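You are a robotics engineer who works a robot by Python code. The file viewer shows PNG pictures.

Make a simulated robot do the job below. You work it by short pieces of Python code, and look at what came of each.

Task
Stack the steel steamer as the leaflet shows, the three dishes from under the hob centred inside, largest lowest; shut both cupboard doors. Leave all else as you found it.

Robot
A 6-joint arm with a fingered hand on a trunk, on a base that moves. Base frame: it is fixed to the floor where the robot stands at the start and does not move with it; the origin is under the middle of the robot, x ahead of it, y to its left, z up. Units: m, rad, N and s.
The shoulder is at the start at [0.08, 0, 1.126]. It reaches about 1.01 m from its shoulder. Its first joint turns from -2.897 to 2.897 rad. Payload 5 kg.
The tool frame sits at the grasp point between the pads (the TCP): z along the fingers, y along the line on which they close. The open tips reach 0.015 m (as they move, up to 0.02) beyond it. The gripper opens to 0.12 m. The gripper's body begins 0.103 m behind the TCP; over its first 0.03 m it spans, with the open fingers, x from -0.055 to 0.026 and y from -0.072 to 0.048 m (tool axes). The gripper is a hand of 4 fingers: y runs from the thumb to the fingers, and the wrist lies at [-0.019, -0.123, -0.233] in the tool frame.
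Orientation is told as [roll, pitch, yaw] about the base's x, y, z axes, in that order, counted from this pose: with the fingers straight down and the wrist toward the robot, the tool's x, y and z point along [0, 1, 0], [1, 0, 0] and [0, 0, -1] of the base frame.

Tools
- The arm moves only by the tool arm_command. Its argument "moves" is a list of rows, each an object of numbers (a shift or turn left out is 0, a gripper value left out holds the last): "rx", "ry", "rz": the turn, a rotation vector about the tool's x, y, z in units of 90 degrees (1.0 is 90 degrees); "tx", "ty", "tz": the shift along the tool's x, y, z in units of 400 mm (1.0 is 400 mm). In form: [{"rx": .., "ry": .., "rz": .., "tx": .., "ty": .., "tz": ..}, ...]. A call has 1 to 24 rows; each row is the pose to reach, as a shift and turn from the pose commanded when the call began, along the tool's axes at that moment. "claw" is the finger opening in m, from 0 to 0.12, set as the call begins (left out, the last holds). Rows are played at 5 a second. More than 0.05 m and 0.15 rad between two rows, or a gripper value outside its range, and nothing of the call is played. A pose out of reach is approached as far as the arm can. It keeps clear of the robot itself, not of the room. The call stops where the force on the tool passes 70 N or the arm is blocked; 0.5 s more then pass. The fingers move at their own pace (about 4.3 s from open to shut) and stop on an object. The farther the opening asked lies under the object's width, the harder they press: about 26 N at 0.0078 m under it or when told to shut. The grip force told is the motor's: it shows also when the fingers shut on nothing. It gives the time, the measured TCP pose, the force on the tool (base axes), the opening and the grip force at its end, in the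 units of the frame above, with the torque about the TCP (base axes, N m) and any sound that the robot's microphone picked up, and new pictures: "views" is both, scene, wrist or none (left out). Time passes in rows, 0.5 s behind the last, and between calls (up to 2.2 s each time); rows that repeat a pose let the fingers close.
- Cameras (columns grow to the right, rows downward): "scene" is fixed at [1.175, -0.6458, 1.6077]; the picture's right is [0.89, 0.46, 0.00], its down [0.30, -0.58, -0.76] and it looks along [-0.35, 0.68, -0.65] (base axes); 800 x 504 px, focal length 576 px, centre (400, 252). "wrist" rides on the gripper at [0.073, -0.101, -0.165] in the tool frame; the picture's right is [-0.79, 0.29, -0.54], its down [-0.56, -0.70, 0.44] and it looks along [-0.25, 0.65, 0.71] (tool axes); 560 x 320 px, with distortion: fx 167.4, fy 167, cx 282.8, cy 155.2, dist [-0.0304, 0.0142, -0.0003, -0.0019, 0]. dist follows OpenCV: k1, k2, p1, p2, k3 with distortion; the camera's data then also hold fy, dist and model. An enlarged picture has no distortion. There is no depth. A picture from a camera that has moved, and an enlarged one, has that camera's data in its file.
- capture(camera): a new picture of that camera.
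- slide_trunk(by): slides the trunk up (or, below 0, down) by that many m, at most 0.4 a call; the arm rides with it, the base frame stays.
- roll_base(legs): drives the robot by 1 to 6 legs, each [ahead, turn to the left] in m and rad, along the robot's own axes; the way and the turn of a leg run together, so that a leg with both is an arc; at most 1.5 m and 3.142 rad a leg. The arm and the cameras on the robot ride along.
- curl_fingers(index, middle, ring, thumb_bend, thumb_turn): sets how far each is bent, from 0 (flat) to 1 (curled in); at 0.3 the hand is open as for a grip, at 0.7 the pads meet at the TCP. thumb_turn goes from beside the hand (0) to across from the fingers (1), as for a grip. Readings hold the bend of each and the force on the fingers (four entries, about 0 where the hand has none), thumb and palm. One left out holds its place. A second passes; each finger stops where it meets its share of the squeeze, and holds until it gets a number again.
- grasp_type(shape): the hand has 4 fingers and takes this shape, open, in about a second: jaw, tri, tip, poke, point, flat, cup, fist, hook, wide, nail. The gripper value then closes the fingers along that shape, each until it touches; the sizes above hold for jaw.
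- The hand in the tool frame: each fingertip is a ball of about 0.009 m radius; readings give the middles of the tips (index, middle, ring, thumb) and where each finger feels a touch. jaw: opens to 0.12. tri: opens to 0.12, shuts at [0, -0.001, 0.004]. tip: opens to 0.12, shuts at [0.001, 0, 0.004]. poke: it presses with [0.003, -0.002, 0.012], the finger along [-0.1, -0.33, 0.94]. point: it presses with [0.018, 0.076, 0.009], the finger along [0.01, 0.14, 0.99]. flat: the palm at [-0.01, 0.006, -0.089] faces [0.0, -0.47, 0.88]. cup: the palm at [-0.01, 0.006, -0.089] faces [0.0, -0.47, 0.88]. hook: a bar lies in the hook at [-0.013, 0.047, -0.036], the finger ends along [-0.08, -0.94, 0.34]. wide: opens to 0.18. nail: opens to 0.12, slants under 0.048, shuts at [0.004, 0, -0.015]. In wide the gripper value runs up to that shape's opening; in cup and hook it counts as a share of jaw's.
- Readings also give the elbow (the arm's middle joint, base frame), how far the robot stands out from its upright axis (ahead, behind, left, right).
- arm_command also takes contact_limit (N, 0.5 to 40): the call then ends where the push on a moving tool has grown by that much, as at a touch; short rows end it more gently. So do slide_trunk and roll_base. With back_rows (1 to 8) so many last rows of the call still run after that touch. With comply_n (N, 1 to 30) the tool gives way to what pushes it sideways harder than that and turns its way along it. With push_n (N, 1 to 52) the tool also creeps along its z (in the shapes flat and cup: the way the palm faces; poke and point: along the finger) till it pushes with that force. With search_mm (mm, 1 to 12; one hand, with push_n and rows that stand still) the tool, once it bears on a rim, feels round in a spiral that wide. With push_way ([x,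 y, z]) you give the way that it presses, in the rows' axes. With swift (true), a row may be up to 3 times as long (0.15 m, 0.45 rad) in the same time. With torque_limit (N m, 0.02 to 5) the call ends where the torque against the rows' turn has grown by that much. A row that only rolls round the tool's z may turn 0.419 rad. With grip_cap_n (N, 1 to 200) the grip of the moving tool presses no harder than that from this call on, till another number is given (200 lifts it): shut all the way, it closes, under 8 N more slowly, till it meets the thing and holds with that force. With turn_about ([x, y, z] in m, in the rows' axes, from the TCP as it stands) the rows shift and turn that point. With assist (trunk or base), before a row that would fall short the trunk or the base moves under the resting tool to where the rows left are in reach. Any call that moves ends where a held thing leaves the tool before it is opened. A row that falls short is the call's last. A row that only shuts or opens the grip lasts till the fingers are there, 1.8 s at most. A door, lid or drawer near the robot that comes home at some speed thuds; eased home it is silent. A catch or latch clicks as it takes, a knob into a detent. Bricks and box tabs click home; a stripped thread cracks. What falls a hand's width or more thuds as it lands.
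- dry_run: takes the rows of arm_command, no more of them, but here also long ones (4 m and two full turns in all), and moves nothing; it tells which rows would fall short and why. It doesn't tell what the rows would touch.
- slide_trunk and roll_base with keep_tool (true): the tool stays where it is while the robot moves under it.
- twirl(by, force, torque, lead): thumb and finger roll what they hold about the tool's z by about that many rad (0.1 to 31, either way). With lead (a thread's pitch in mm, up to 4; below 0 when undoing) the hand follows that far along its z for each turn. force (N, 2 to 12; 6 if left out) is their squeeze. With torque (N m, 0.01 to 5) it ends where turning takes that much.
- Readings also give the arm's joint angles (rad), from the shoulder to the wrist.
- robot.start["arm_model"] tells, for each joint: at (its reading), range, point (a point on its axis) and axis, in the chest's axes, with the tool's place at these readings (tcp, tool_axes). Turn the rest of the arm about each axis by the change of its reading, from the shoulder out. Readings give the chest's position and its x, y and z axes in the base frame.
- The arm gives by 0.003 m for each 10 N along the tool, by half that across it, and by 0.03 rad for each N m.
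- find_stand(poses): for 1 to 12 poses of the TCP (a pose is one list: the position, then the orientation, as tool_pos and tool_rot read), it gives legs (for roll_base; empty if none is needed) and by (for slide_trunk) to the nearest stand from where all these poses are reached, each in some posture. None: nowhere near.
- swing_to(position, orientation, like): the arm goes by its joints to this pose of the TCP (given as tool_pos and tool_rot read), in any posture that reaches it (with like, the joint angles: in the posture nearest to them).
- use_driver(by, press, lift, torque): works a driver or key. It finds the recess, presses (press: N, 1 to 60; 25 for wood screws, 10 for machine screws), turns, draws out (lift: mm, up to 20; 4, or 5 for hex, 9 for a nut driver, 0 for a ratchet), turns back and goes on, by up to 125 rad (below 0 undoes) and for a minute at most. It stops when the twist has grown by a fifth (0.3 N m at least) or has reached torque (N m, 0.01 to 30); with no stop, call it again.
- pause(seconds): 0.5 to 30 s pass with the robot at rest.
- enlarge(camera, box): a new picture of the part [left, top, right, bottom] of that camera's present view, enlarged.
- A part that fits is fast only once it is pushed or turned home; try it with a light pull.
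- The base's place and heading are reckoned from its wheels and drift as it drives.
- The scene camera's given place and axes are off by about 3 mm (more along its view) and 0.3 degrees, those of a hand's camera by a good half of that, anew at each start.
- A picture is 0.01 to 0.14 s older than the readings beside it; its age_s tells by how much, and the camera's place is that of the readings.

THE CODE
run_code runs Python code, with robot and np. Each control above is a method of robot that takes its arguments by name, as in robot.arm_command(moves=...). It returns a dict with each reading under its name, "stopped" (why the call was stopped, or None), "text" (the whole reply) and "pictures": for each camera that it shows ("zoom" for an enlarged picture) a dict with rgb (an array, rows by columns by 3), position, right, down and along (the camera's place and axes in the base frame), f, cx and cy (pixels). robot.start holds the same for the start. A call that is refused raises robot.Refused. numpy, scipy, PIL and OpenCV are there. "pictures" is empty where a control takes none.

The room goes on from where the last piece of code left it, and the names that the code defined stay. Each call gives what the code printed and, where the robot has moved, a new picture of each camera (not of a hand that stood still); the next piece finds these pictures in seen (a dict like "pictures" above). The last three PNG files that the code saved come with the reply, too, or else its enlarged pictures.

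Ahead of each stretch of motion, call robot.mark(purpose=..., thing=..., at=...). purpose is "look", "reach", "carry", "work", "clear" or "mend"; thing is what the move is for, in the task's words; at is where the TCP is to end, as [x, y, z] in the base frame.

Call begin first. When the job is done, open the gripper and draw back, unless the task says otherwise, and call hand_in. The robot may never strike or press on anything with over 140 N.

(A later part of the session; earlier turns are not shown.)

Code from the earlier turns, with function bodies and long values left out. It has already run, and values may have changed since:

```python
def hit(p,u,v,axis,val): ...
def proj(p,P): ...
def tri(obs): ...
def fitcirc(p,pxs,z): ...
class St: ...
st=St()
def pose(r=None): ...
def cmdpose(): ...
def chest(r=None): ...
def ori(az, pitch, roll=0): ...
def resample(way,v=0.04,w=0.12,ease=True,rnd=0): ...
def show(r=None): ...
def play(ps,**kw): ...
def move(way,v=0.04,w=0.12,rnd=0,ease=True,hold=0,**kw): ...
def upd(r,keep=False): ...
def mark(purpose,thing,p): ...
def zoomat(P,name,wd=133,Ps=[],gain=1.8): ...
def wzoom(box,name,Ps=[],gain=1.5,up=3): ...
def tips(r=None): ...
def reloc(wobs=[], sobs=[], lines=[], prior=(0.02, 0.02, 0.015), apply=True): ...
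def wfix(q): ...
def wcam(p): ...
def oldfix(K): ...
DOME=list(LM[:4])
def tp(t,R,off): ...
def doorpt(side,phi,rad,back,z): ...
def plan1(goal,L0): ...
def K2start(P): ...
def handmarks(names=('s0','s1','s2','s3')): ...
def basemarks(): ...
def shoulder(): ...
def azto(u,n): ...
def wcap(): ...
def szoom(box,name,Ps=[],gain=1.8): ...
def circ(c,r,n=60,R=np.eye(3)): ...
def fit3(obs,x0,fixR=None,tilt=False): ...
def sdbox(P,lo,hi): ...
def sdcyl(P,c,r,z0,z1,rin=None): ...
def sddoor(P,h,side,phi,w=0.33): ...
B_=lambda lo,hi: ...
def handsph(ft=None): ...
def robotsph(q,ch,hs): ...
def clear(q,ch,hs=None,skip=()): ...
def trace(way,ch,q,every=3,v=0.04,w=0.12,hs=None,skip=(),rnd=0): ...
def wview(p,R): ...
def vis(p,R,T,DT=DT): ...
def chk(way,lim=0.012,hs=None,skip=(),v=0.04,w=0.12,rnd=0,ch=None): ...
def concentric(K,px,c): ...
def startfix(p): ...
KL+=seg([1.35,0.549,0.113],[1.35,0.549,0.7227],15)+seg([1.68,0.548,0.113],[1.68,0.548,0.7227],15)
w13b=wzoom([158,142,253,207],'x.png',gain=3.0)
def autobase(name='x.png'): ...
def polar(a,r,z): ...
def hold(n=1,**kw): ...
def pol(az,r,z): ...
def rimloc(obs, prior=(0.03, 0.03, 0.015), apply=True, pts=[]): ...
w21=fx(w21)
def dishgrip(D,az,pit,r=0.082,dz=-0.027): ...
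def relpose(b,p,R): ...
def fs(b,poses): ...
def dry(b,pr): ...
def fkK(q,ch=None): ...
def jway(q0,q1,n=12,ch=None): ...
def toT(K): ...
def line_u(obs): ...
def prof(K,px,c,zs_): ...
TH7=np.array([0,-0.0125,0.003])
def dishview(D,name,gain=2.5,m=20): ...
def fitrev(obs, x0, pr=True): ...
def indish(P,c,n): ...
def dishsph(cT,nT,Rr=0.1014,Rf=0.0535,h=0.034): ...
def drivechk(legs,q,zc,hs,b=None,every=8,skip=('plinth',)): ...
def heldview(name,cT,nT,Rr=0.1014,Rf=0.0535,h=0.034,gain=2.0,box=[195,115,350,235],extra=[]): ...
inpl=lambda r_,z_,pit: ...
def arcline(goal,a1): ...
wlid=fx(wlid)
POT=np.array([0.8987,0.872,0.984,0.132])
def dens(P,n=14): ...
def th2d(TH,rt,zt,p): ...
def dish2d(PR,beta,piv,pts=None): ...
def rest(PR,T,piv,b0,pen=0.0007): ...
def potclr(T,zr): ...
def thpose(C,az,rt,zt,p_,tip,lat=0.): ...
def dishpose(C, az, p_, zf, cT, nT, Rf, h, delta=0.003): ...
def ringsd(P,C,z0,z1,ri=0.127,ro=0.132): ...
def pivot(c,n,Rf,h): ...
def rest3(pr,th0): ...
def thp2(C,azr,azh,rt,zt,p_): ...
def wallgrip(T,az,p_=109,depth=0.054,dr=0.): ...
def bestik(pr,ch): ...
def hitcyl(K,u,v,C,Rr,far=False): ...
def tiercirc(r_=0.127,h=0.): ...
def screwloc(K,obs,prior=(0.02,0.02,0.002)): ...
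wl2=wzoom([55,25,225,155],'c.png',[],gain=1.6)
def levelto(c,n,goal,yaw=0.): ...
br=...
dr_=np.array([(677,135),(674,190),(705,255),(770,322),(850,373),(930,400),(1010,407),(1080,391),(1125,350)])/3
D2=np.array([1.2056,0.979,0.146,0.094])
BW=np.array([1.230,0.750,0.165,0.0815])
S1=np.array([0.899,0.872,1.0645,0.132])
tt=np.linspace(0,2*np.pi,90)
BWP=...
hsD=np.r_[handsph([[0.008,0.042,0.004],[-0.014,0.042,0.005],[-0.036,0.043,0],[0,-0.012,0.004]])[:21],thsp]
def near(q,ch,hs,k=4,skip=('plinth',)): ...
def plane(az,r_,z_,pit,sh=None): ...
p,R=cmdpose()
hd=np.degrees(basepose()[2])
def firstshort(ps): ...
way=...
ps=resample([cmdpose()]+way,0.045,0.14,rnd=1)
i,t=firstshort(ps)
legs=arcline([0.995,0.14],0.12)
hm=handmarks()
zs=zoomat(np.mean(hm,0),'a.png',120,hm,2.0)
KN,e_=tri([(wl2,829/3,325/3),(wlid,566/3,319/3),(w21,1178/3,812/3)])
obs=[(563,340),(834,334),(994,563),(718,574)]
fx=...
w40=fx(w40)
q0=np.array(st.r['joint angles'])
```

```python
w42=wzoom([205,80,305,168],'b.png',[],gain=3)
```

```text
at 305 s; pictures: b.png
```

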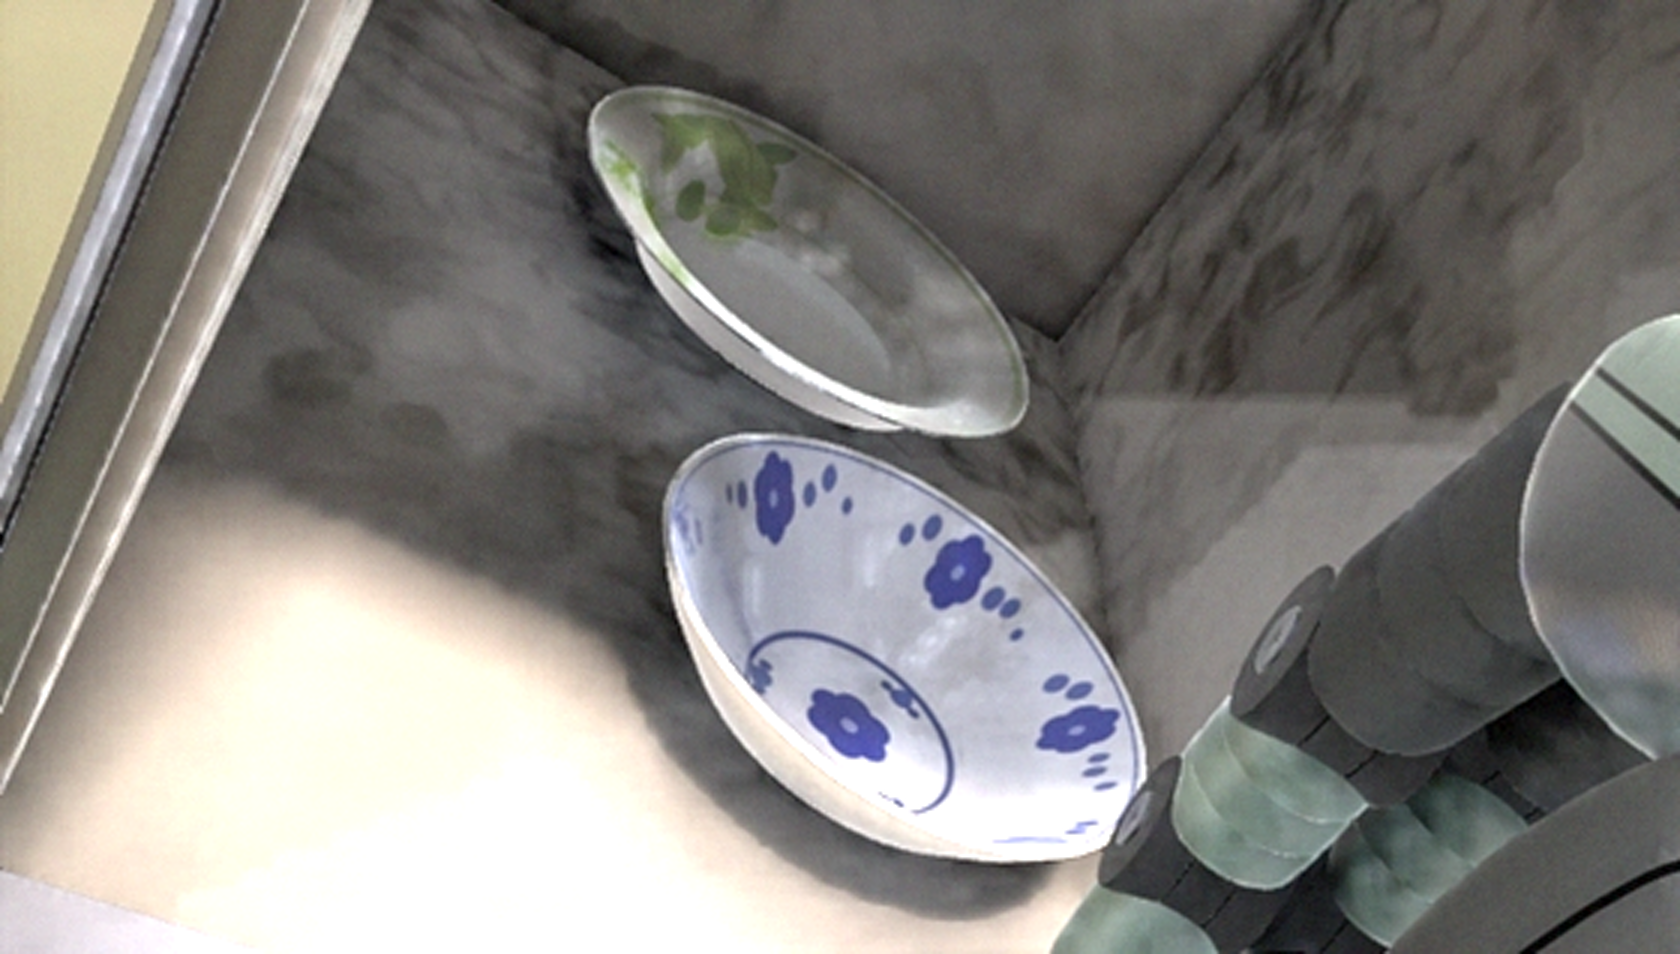

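```python
b42=np.array([(663,520),(675,470),(710,441),(760,433),(830,442),(900,473),(980,525),(1060,597),(1120,680),(1146,760),(1100,850),(1050,858),(980,846),(900,815),(830,772),(760,705),(700,620),(672,560)])/3
d42=np.array([(588,135),(603,99),(650,86),(720,99),(800,139),(880,193),(950,255),(1005,325),(1028,390),(1012,428),(965,437),(900,424),(830,395),(760,355),(690,298),(636,238),(600,180)])/3
xb=fit3([(w42,b42),(w13b,br)],BW);xd=fit3([(w42,d42),(w13b,dr_)],D2)
xb1=fit3([(w42,b42)],BW,fixR=xb[3]);xd1=fit3([(w42,d42)],D2,fixR=xd[3])
print(tri([(w42,849/3,725/3),(w13b,777/3,694/3)]),tri([(w42,774/3,498/3),(w13b,739/3,486/3)]),tri([(w42,1077/3,730/3),(w13b,1011/3,698/3)]),hit(w42,1060/3,340/3,2,0.114))
prof(w42,np.array([(690,650),(730,730),(790,790),(880,842),(980,861)])/3,xb1,np.arange(0.12,0.166,0.005))
```

```text
fit [1.2308 0.7569 0.1581 0.0825] rms mm 0.76
fit [1.2051 0.9828 0.1449 0.0948] rms mm 0.67
fit [1.2302 0.7568 0.1585 0.0825] rms mm 0.69
fit [1.2047 0.9839 0.1446 0.0948] rms mm 0.48
(array([1.2303, 0.7569, 0.1169]), [0.000328217265205664, 0.0003282172652055512]) (array([1.188 , 0.8105, 0.1446]), [0.0005703426236201649, 0.0005703426236202431]) (array([1.2978, 0.7673, 0.1446]), [0.00010117126736550118, 0.000101171267365571]) [1.3529 1.1137 0.114 ]
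0.12 [0.0548, 0.0499, 0.0481, 0.0497, 0.0583]
0.125 [0.0576, 0.0557, 0.0548, 0.0552, 0.0601]
0.13 [0.0611, 0.0616, 0.0614, 0.061, 0.0627]
0.135 [0.0652, 0.0677, 0.0681, 0.067, 0.0659]
0.14 [0.0698, 0.074, 0.0748, 0.0732, 0.0698]
0.145 [0.0748, 0.0803, 0.0815, 0.0794, 0.0741]
0.15 [0.0801, 0.0867, 0.0881, 0.0857, 0.0789]
0.155 [0.0857, 0.0931, 0.0948, 0.0921, 0.084]
0.16 [0.0914, 0.0996, 0.1015, 0.0986, 0.0894]
0.165 [0.0974, 0.1061, 0.1081, 0.1051, 0.0951]
at 305 s; pictures: none, as the robot has not moved
```

```python
BW=np.array([1.2305,0.757,0.160,0.0825]);D2=np.array([1.205,0.9835,0.1465,0.0948])
def setbowl(B):
    global BWP
    BWP=np.array([[B[0]+r_*np.cos(t),B[1]+r_*np.sin(t),B[2]+h_] for r_,h_ in ((0.0825,0),(0.075,-0.007),(0.068,-0.014),(0.058,-0.0215),(0.047,-0.03),(0.0355,-0.038)) for t in tt])
setbowl(BW)
def planeaz(C):
    d=np.array(C[:2])-shoulder()[:2];L=np.linalg.norm(d);return np.degrees(np.arctan2(d[1],d[0])-np.arcsin(0.0194/L)),np.sqrt(L*L-0.0194**2)
azB,rB=planeaz(BW);azD,rD=planeaz(D2);print(azB,rB,azD,rD)
def plT(az,r_,z_,pit): 
    p,R=plane(az,r_,z_,pit);return p-R@TH7,R
way1=[plT(azB-1,0.44,0.215,72),plT(azB,rB-0.05,0.185,70),plT(azB,rB-0.028,0.160,72),plT(azB,rB-0.030,0.140,74)]
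way2=[plT(azB,rB-0.043-0.102,0.1395,76)]
q=trace([cmdpose()]+way1+way2,chest(),st.r['joint angles'],2,v=0.03,hs=hsD,skip=('plinth',))
print(firstshort(resample([cmdpose()]+way1+way2,0.03)))
```

```text
73.68243815048027 0.6320171765676098 79.64765061430535 0.8488415410527655
0 [1.15  0.452 0.299] q [-1.24 -0.62  2.17 -0.   -0.62  0.  ] e 0.0 wr [1.11 0.27 0.49] (0.032, 'base', 21)
2 [1.162 0.492 0.275] q [-1.24 -0.51  2.04 -0.   -0.59  0.  ] e 0.0 wr [1.12 0.31 0.46] (0.047, 'base', 28)
4 [1.176 0.542 0.245] q [-1.24 -0.37  1.86 -0.   -0.54  0.  ] e 0.0 wr [1.14 0.36 0.43] (0.068, 'base', 36)
6 [1.19  0.593 0.219] q [-1.25 -0.24  1.68 -0.   -0.48  0.  ] e 0.0 wr [1.15 0.41 0.4 ] (0.067, 'mid', 4)
8 [1.203 0.65  0.207] q [-1.26 -0.09  1.5  -0.   -0.43  0.  ] e 0.0 wr [1.17 0.46 0.39] (0.031, 'mid', 4)
10 [1.217 0.707 0.195] q [-1.26  0.06  1.29 -0.   -0.35  0.  ] e 0.0 wr [1.18 0.51 0.37] (0.024, 'bowl', 21)
12 [1.225 0.74  0.154] q [-1.26  0.22  0.98  0.   -0.26 -0.  ] e 0.0 wr [1.19 0.56 0.34] (0.015, 'bowl', 21)
14 [1.211 0.689 0.146] q [-1.26  0.09  1.15  0.   -0.32 -0.  ] e 0.0 wr [1.18 0.51 0.34] (0.003, 'bowl', 25)
16 [1.196 0.639 0.146] q [-1.26 -0.04  1.31  0.   -0.37 -0.  ] e 0.0 wr [1.16 0.46 0.34] (-0.002, 'bowl', 10)
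17 [1.193 0.629 0.145] q [-1.26 -0.07  1.33  0.   -0.37 -0.  ] e 0.0 wr [1.16 0.45 0.34] (0.003, 'bowl', 14)
  min clearance (-0.004, 'bowl', 22, 13)
(None, 'ok')
at 305 s; pictures: scene, wrist
```

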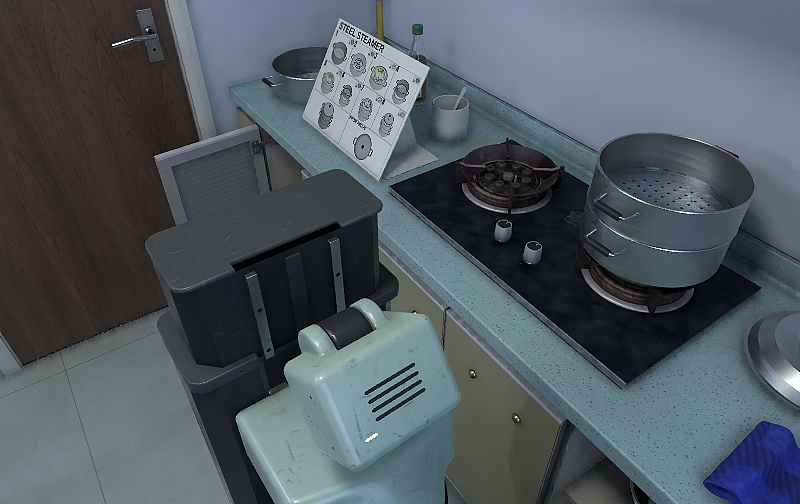

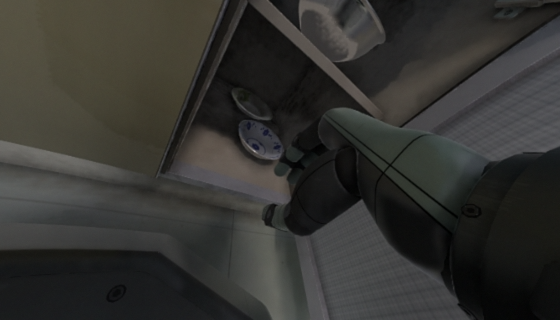

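```python
import inspect
show()
print(way1)
print(way2)
```

```text
t 304.6 stop None TCP [1.1504 0.452  0.299 ] z [ 0.0873  0.2622 -0.9611] y [0.2935 0.9151 0.2764]
 F [ 0.5  0.2 -1.4] T [ 0.01 -0.04  0.02] gap 0.0386 grip 0.1 ff [0.0, 0.0, 0.0, 0.1, 0.0, 0.1] bend [0.57, 0.57, 0.57, 0.57, 1.0]
 q [-1.243, -0.62, 0.0, 2.168, -0.007, -0.621, 0.007] chest z 0.8899 base [0.9941 0.1402 0.0194]
[(array([1.1873, 0.5813, 0.2217]), array([[-0.9547,  0.2831,  0.092 ],
       [ 0.2977,  0.9079,  0.295 ],
       [ 0.    ,  0.309 , -0.9511]])), (array([1.2195, 0.7193, 0.1921]), array([[-0.9597,  0.264 ,  0.0961],
       [ 0.281 ,  0.9018,  0.3282],
       [ 0.    ,  0.342 , -0.9397]])), (array([1.2257, 0.7406, 0.1667]), array([[-0.9597,  0.2672,  0.0868],
       [ 0.281 ,  0.9127,  0.2966],
       [ 0.    ,  0.309 , -0.9511]])), (array([1.2252, 0.7389, 0.1463]), array([[-0.9597,  0.2701,  0.0774],
       [ 0.281 ,  0.9225,  0.2645],
       [ 0.    ,  0.2756, -0.9613]]))]
[(array([1.193 , 0.6288, 0.1454]), array([[-0.9597,  0.2726,  0.068 ],
       [ 0.281 ,  0.9312,  0.2322],
       [ 0.    ,  0.2419, -0.9703]]))]
at 305 s; pictures: none, as the robot has not moved
```

```python
print(TH7)
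K=wcap()
from PIL import Image
Image.fromarray(K['rgb']).resize((1680,960),Image.LANCZOS).save('w.png')
```

```text
[ 0.     -0.0125  0.003 ]
at 305 s; pictures: w.png
```

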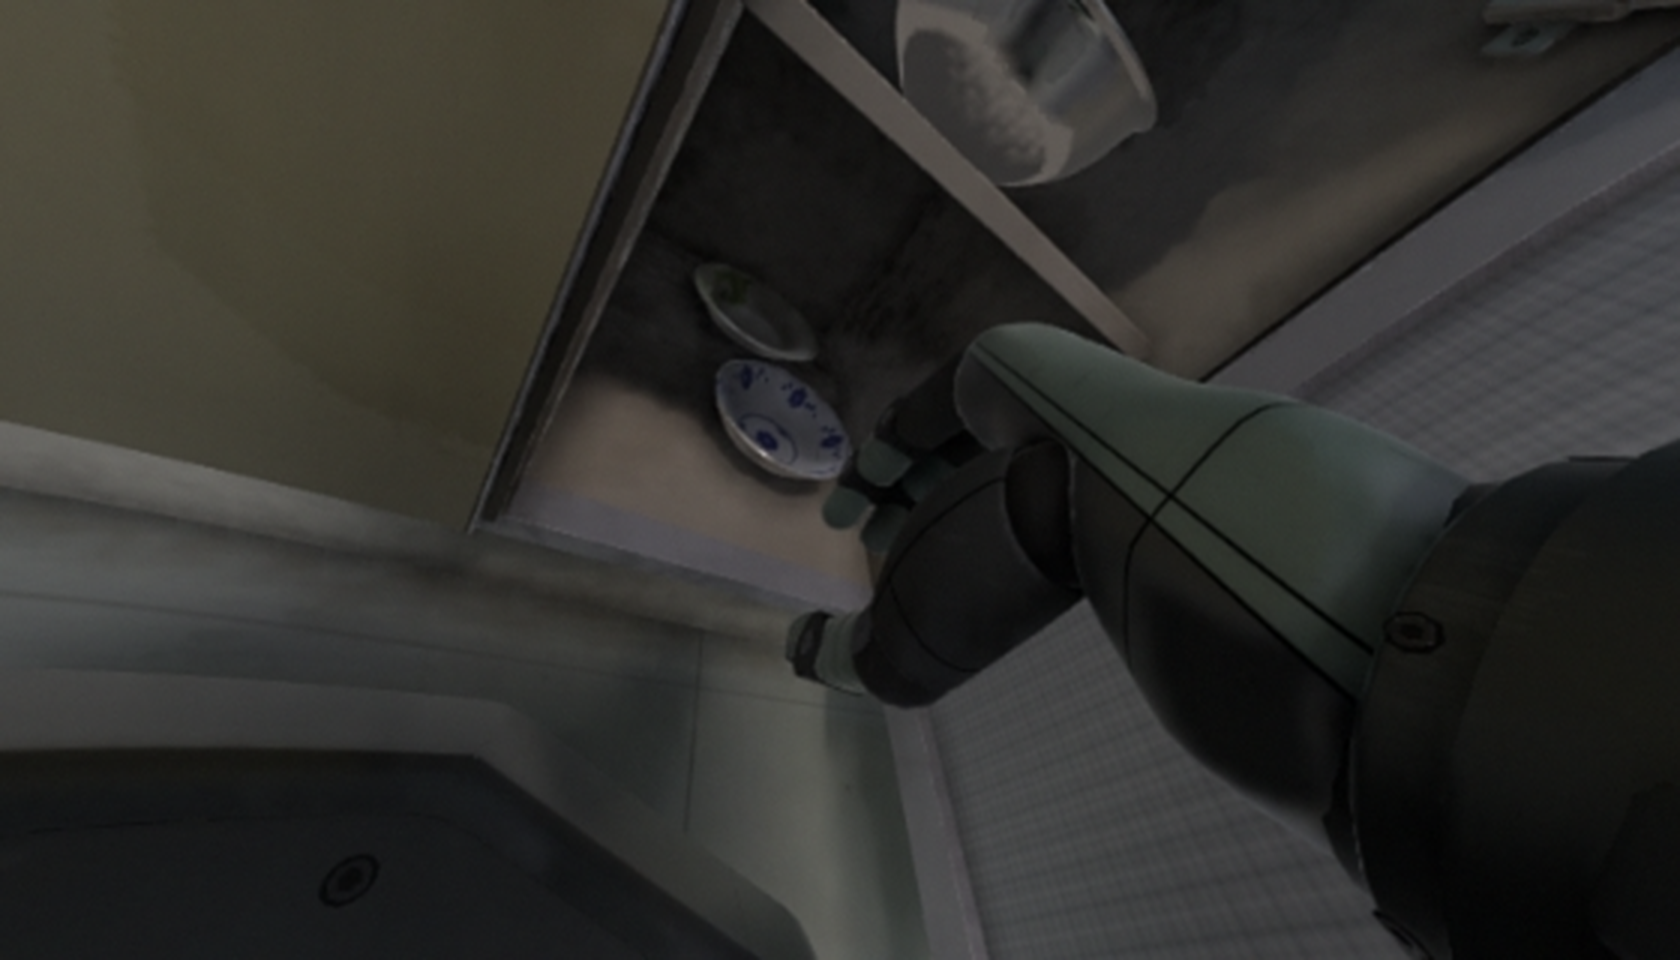

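```python
mark('reach','blue bowl',way1[-1][0])
upd(robot.curl_fingers(index=.48,middle=.48,ring=.48,thumb_bend=.68,thumb_turn=1),keep=True)
print(st.r['fingertips'])
hs_=handsph()
trace([cmdpose()]+way1[:3],chest(),st.r['joint angles'],3,v=0.03,hs=hs_)
move(way1[:2],v=0.035)
print(st.r['fingertips'])
dishview(BW,'b.png')
```

```text
t 305.4 stop None TCP [1.1504 0.452  0.2987] z [ 0.0854  0.2598 -0.9619] y [0.2938 0.9159 0.2735]
 F [0.8 0.2 0. ] T [ 0.02 -0.02 -0.01] gap 0.0411 grip 0.1 ff [0.0, 0.0, 0.0, 0.0, 0.0, 0.0] bend [0.48, 0.48, 0.48, 0.68, 1.0]
 q [-1.243, -0.618, 0.0, 2.164, -0.007, -0.62, 0.007] chest z 0.8909 base [0.9941 0.1402 0.0194]
  | mean force: [0.33, 0.18, -0.2]
[[0.0078, 0.0424, 0.0049], [-0.0147, 0.0419, 0.0052], [-0.0361, 0.0418, 0.0003], [0.0006, -0.0139, 0.0044]]
0 [1.15  0.452 0.299] q [-1.25 -0.62  2.16 -0.01 -0.62  0.02] e 0.0 wr [1.11 0.27 0.49] (0.029, 'base', 25)
3 [1.168 0.514 0.262] q [-1.25 -0.45  1.96 -0.01 -0.57  0.02] e 0.0 wr [1.13 0.33 0.45] (0.053, 'base', 23)
6 [1.188 0.586 0.221] q [-1.25 -0.26  1.69 -0.01 -0.48  0.01] e 0.0 wr [1.15 0.4  0.4 ] (0.068, 'base', 4)
9 [1.207 0.667 0.203] q [-1.26 -0.05  1.44 -0.01 -0.41  0.01] e 0.0 wr [1.17 0.48 0.38] (0.028, 'mid', 4)
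12 [1.224 0.734 0.174] q [-1.27  0.17  1.1  -0.01 -0.29  0.01] e 0.0 wr [1.19 0.55 0.36] (0.025, 'bowl', 25)
13 [1.226 0.741 0.167] q [-1.27  0.2   1.04 -0.01 -0.27  0.01] e 0.0 wr [1.19 0.55 0.35] (0.024, 'bowl', 25)
  min clearance (0.019, 'bowl', 25, 10)
t 307.9 stop None TCP [1.2196 0.7195 0.1928] z [ 0.097   0.3259 -0.9404] y [0.2683 0.9013 0.3401]
 F [-0.8 -0.1 -0.5] T [-0.02 -0.01  0.  ] gap 0.0411 grip 0.0 ff [0.0, 0.0, 0.0, 0.0, 0.1, 0.0] bend [0.48, 0.48, 0.48, 0.68, 1.0]
 q [-1.269, 0.094, 0.0, 1.232, -0.028, -0.333, 0.033] chest z 0.8909 base [0.9941 0.1402 0.0194]
  | joints allow a turn about the tool's z of: [0.0, 0.0]
[[0.0078, 0.0424, 0.0049], [-0.0147, 0.0419, 0.0052], [-0.0361, 0.0418, 0.0003], [0.0006, -0.0139, 0.0044]]
at 308 s; pictures: scene, wrist, b.png
```

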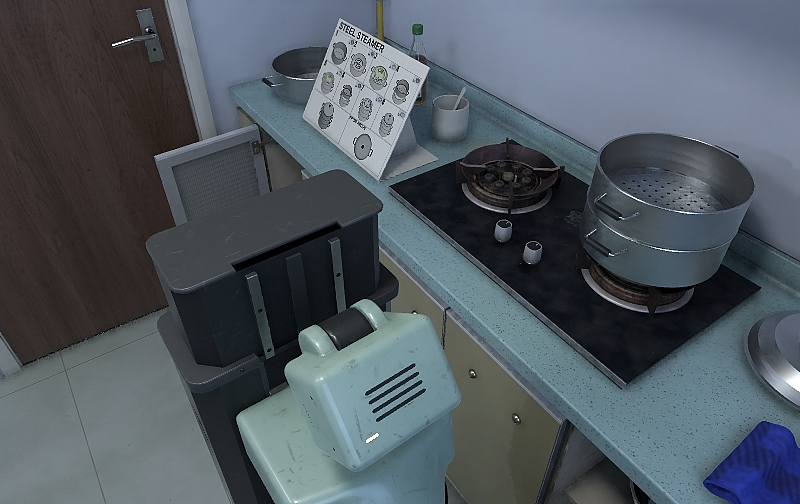

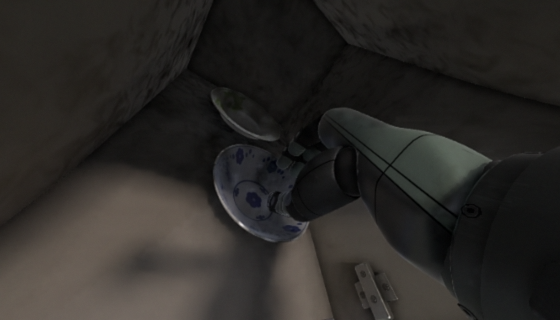

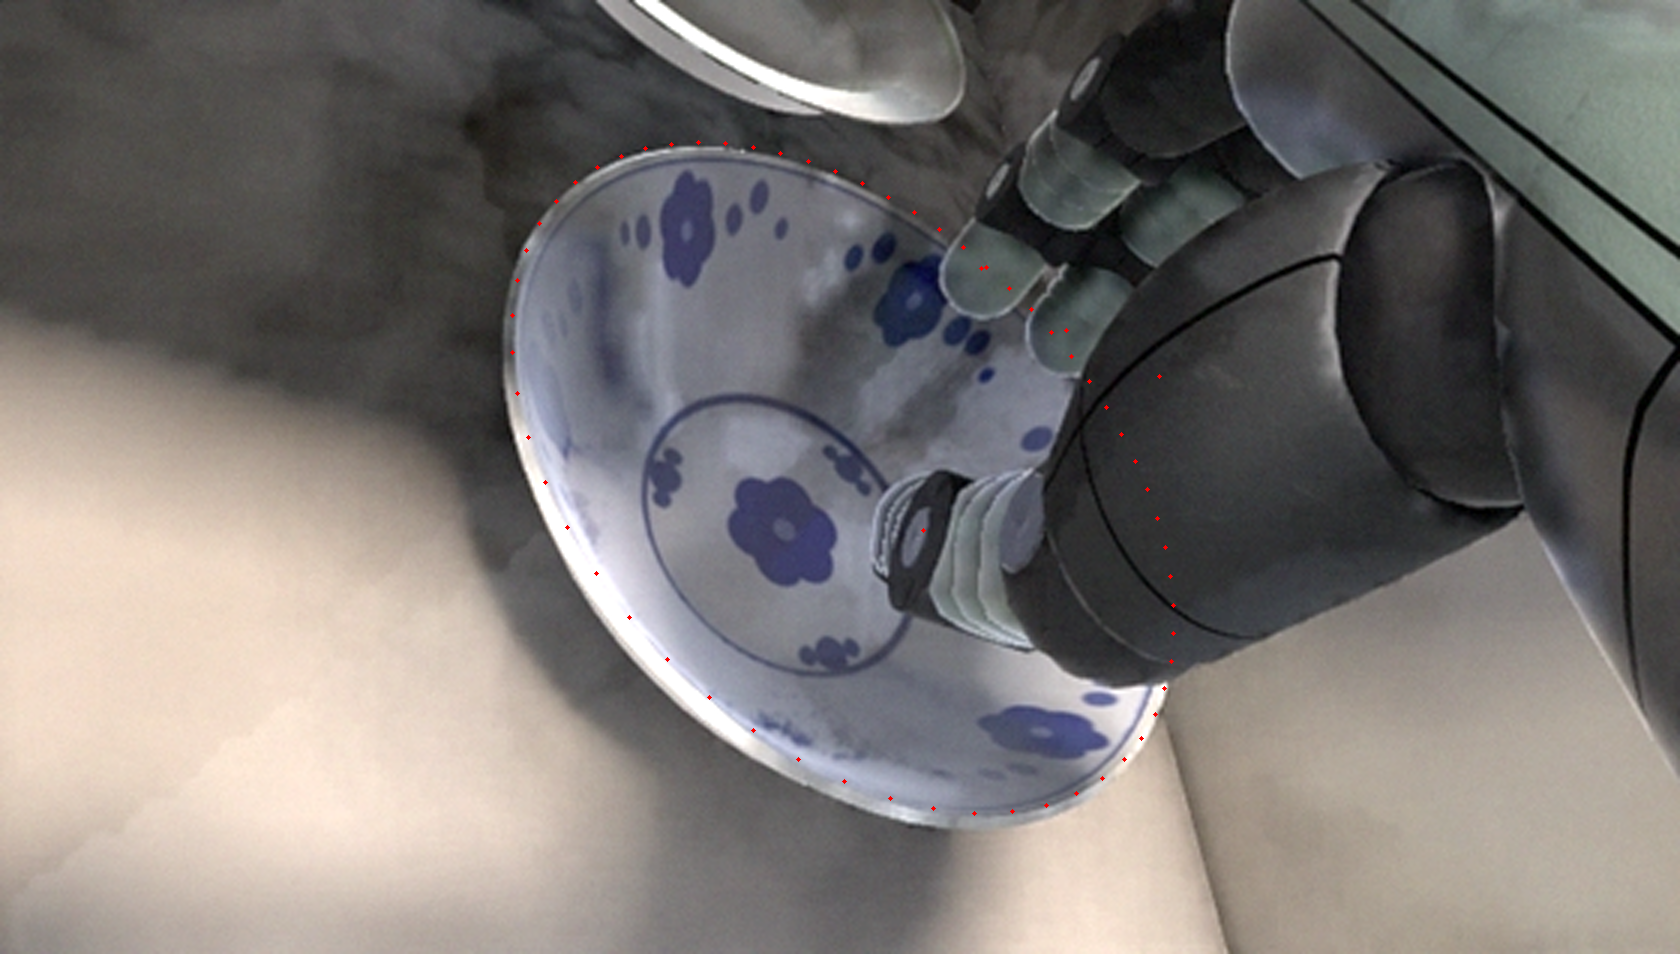

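```python
Kb=dishview(BW,'b.png')
pxb=np.array([(700,146),(600,166),(530,232),(504,340),(520,460),(570,570),(650,670),(750,750),(870,812),(980,830),(1090,800),(1150,735),(830,175),(900,212)])/3
print(fitcirc(Kb,pxb,0.160),fitcirc(Kb,pxb,0.163))
obsB=[(Kb,pxb)]
move(way1[2:],v=0.025)
mark('work','blue bowl',way2[-1][0])
p0,R0=cmdpose();p1,R1=way2[0]
move([(p0+(p1-p0)*0.45,R0)],v=0.012)
Kb2=dishview(BW,'b.png',m=40)
```

```text
(array([1.229, 0.754]), 0.0825, 0.0003) (array([1.2266, 0.7508]), 0.0808, 0.0003)
t 309.1 stop None TCP [1.2255 0.7393 0.147 ] z [ 0.0741  0.2672 -0.9608] y [0.2668 0.923  0.2773]
 F [-1.   0.8  0.5] T [-0.02  0.01  0.01] gap 0.0411 grip 0.1 ff [0.0, 0.0, 0.0, 0.1, 0.1, 0.0] bend [0.48, 0.48, 0.48, 0.68, 1.0]
 q [-1.262, 0.234, 0.0, 0.941, 0.014, -0.248, -0.016] chest z 0.8909 base [0.9941 0.1402 0.0194]
  | joints allow a turn about the tool's z of: [0.0, 0.0]
t 310.7 stop None TCP [1.2105 0.69   0.1481] z [ 0.076   0.2667 -0.9608] y [0.2668 0.923  0.2773]
 F [1.2 0.9 1.1] T [-0.04  0.   -0.03] gap 0.036 grip 0.5 ff [0.0, 0.0, 0.0, 0.0, 1.6, 0.0] bend [0.48, 0.48, 0.48, 0.66, 1.0]
 q [-1.265, 0.084, 0.0, 1.141, 0.003, -0.298, -0.005] chest z 0.8909 base [0.9941 0.1402 0.0194]
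  | touch: [-, -, -, [-0.0007, -0.0335, -0.0156]]
  | joints allow a turn about the tool's z of: [0.0, 0.0]
at 311 s; pictures: scene, wrist, b.png
```

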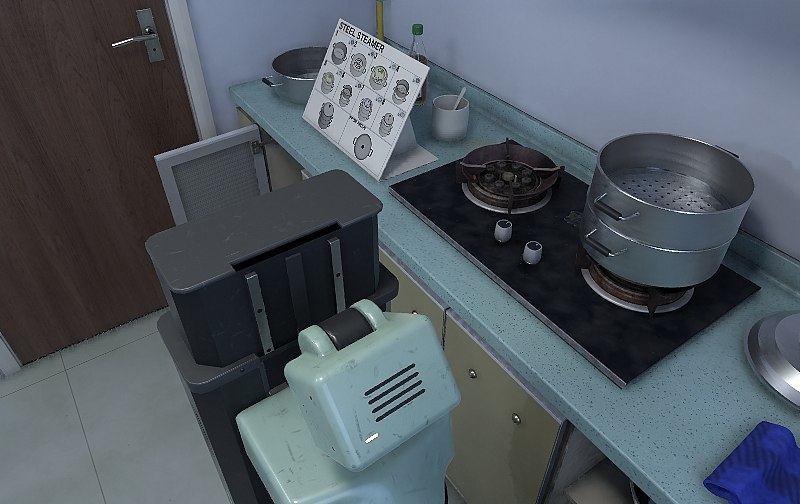

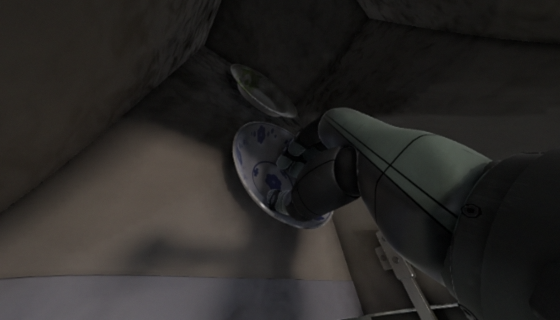

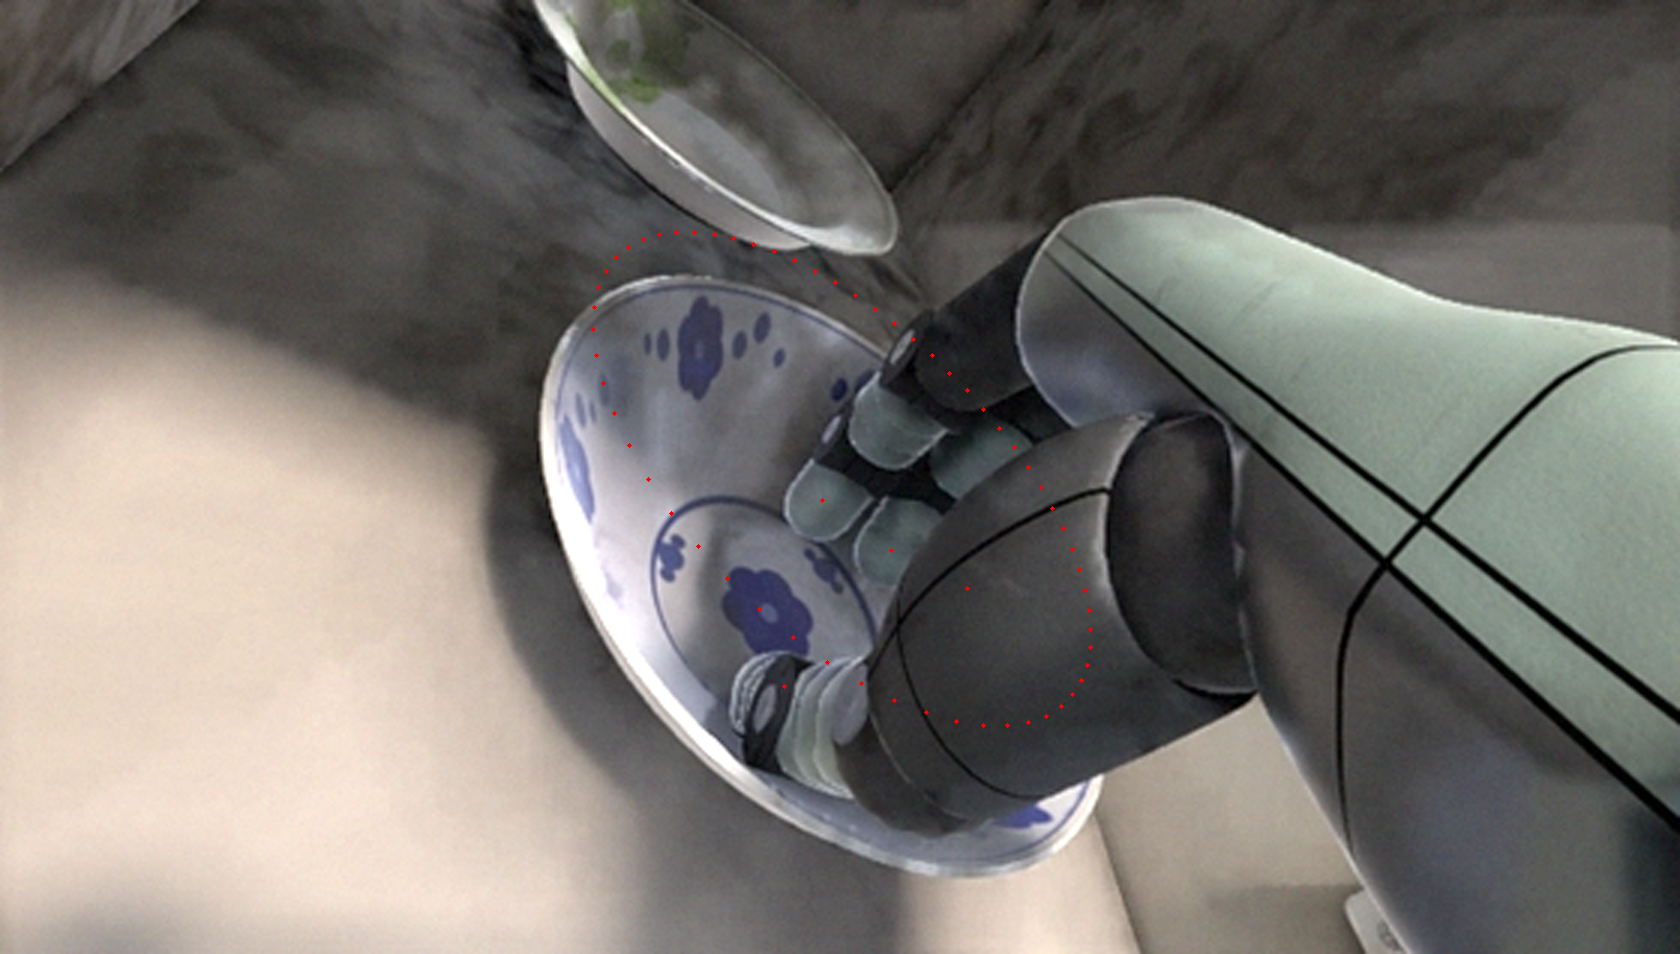

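```python
px=np.array([(680,275),(605,292),(555,350),(539,430),(555,530),(600,630),(670,725),(760,807),(860,860),(960,877),(1045,858),(1095,805),(790,298),(860,338)])/3
print(fitcirc(Kb2,px,0.160))
c,n=fitrev([(Kb2,px,0.0825,0)],[1.22,0.72,0.16,0,0])
print(c-pose()[0])
```

```text
(array([1.2227, 0.7249]), 0.0856, 0.0022)
centre [1.2225 0.7237 0.1597] tilt 3.2 toward -111 rms mm 0.45 sd [0.0003 0.0003 0.0004 0.0063 0.0042]
[0.0119 0.0337 0.0116]
at 311 s; pictures: none, as the robot has not moved
```

```python
move([(np.r_[p1[:2],0.1462],R0)],v=0.012)
Kb3=dishview([1.204,0.662,0.16,0.0825],'b.png',m=40)
Kd=dishview(D2,'d.png',gain=4,m=10)
```

```text
t 312.8 stop None TCP [1.1926 0.6312 0.1491] z [ 0.0801  0.2665 -0.9605] y [0.2667 0.9227 0.2783]
 F [ 1.7 -0.   4.3] T [-0.1  -0.   -0.02] gap 0.0492 grip 3.0 ff [0.0, 0.1, 0.1, 0.0, 5.3, 0.0] bend [0.48, 0.48, 0.48, 0.61, 1.0]
 q [-1.265, -0.079, 0.0, 1.328, 0.002, -0.323, -0.003] chest z 0.8909 base [0.9941 0.1402 0.0194]
  | touch: [-, -, -, [0.0049, -0.0245, 0.0146]]
  | joints allow a turn about the tool's z of: [0.0, 0.0]
at 313 s; pictures: scene, wrist, b.png, d.png
```

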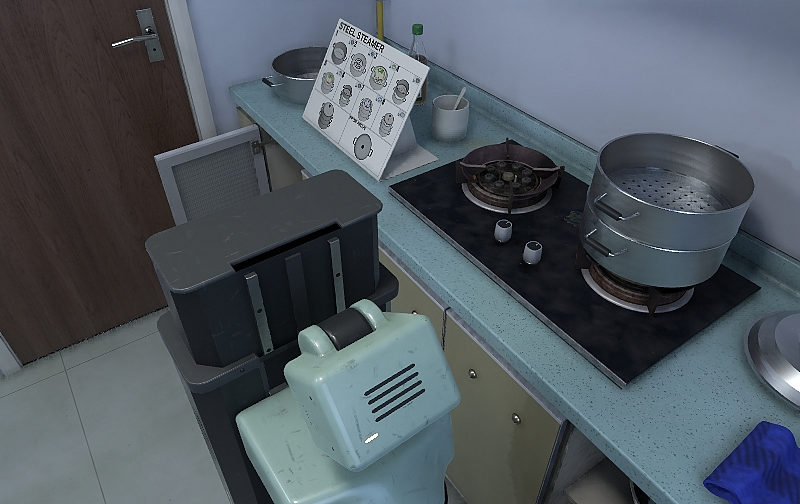

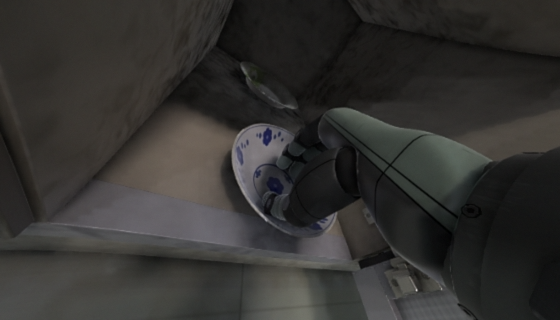

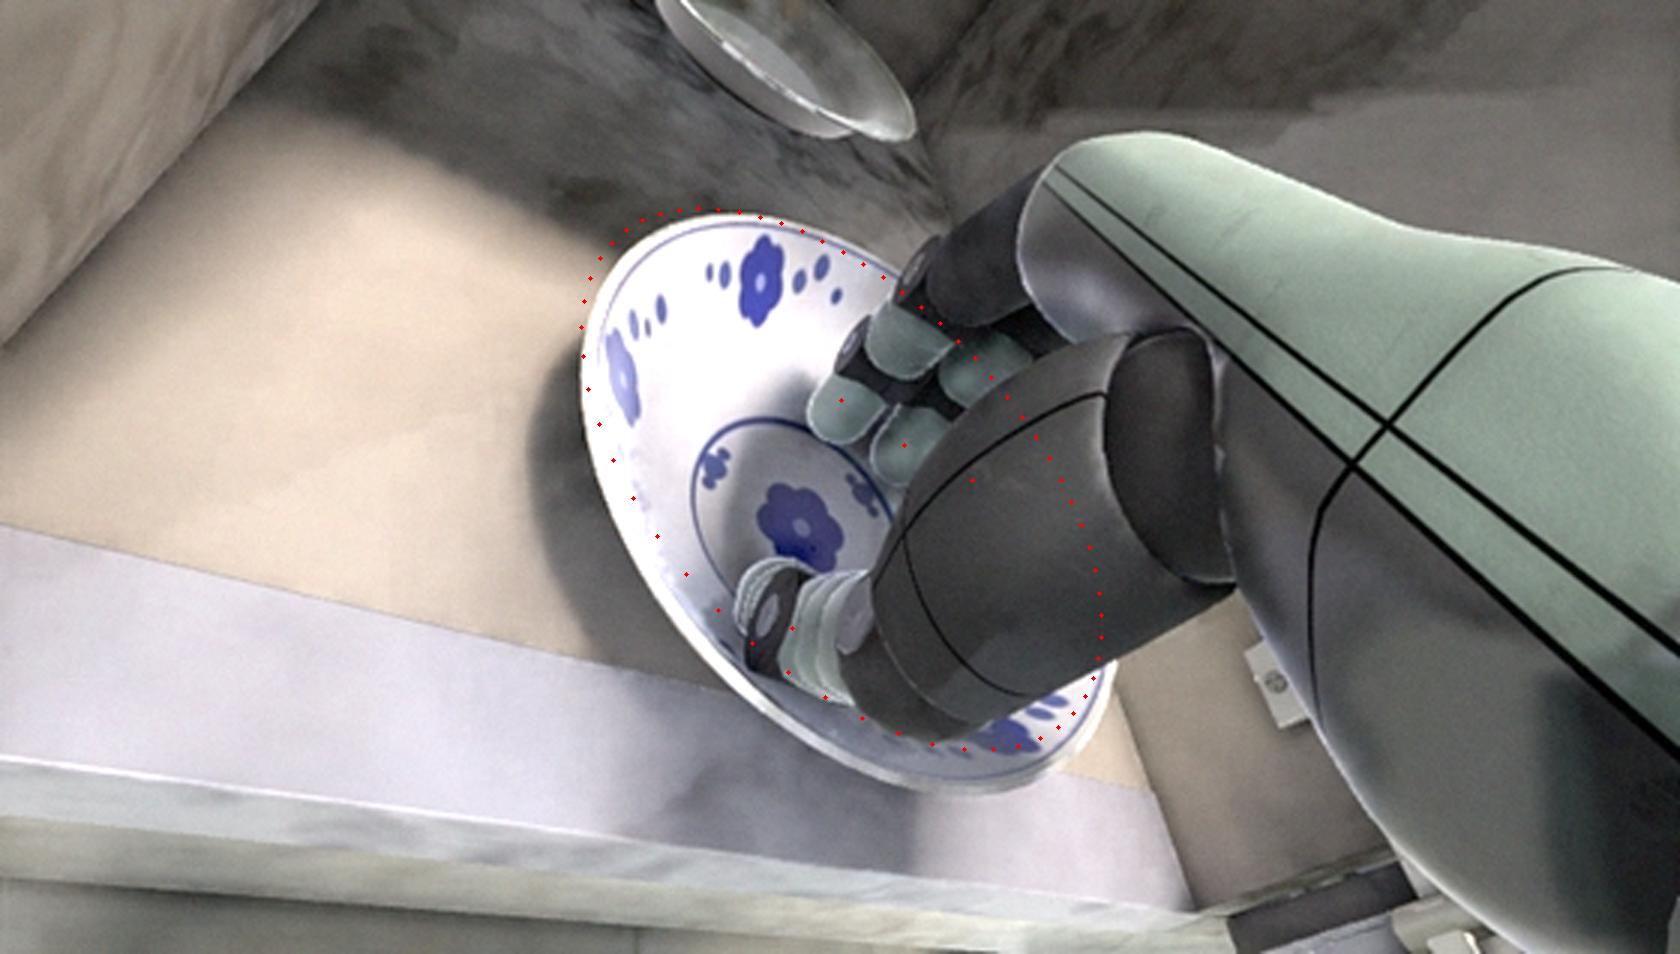

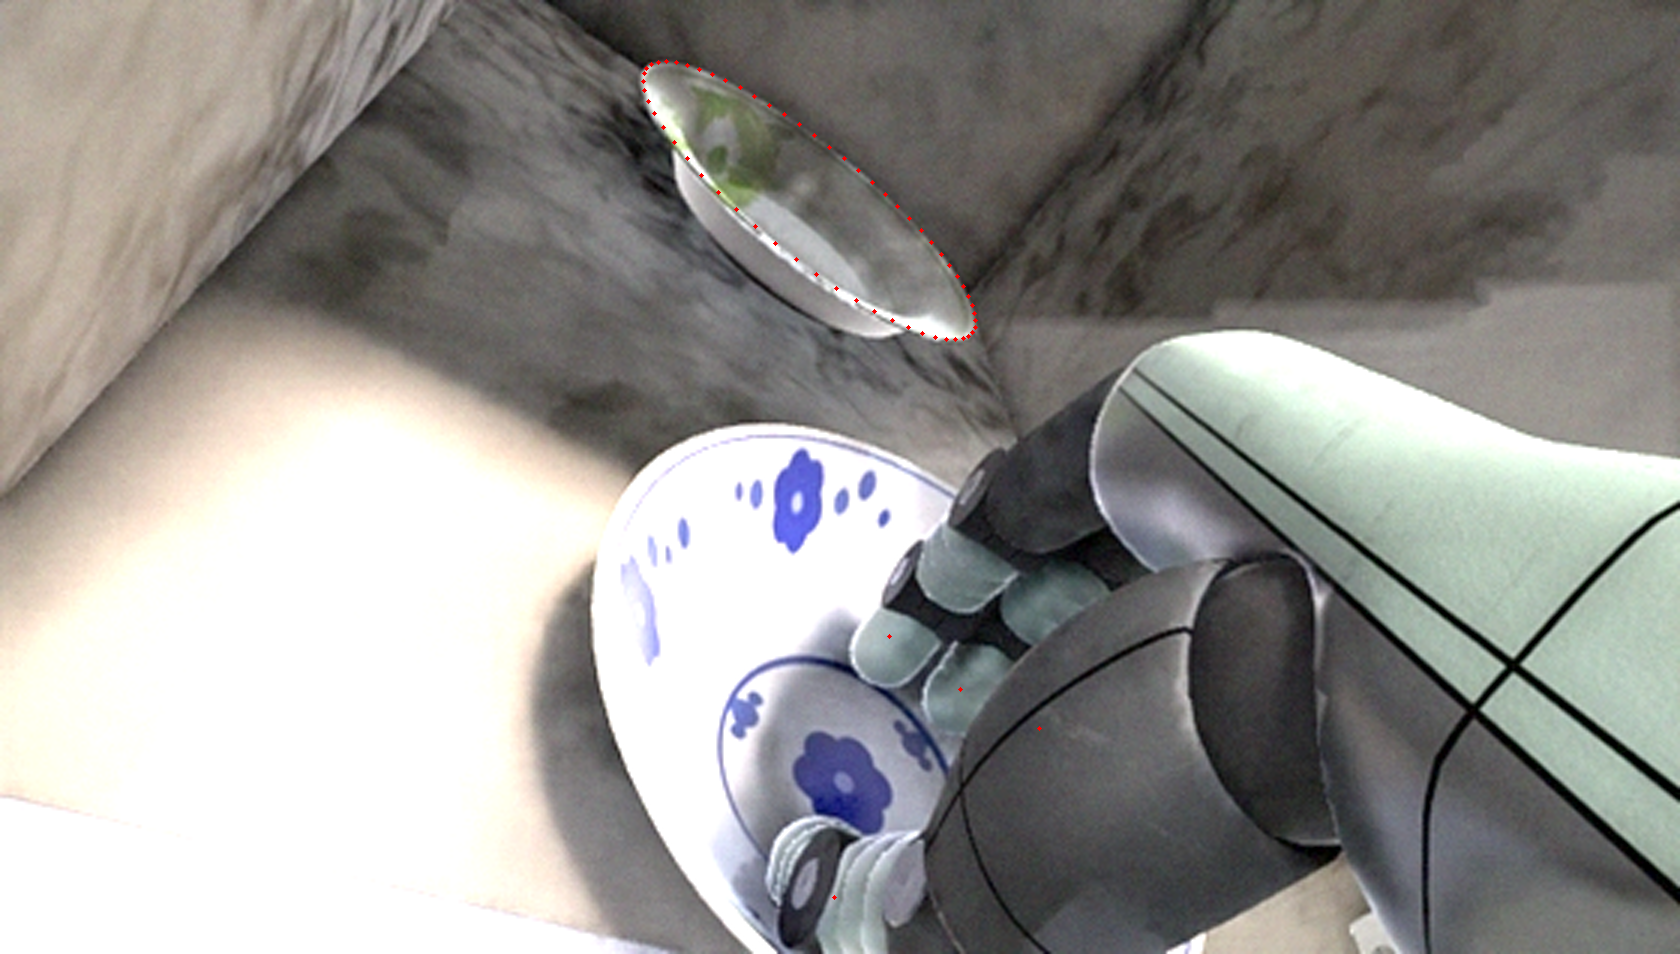

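```python
px=np.array([(730,213),(660,228),(605,275),(581,380),(595,480),(640,575),(700,657),(780,725),(870,775),(970,796),(1050,775),(1105,710),(810,230),(890,275)])/3
c,n=fitrev([(Kb3,px,0.0825,0)],[1.2,0.66,0.16,0,0])
print(c-pose()[0],'foot',c-0.045*n,tips())
```

```text
centre [1.2052 0.6543 0.161 ] tilt 4.3 toward -115 rms mm 0.48 sd [0.0003 0.0003 0.0004 0.0063 0.0045]
[0.0126 0.0232 0.0119] foot [1.2066 0.6574 0.1161] [[1.1968 0.6738 0.1562]
 [1.2183 0.6671 0.1558]
 [1.2385 0.6598 0.1605]
 [1.1876 0.611  0.1393]]
at 313 s; pictures: none, as the robot has not moved
```

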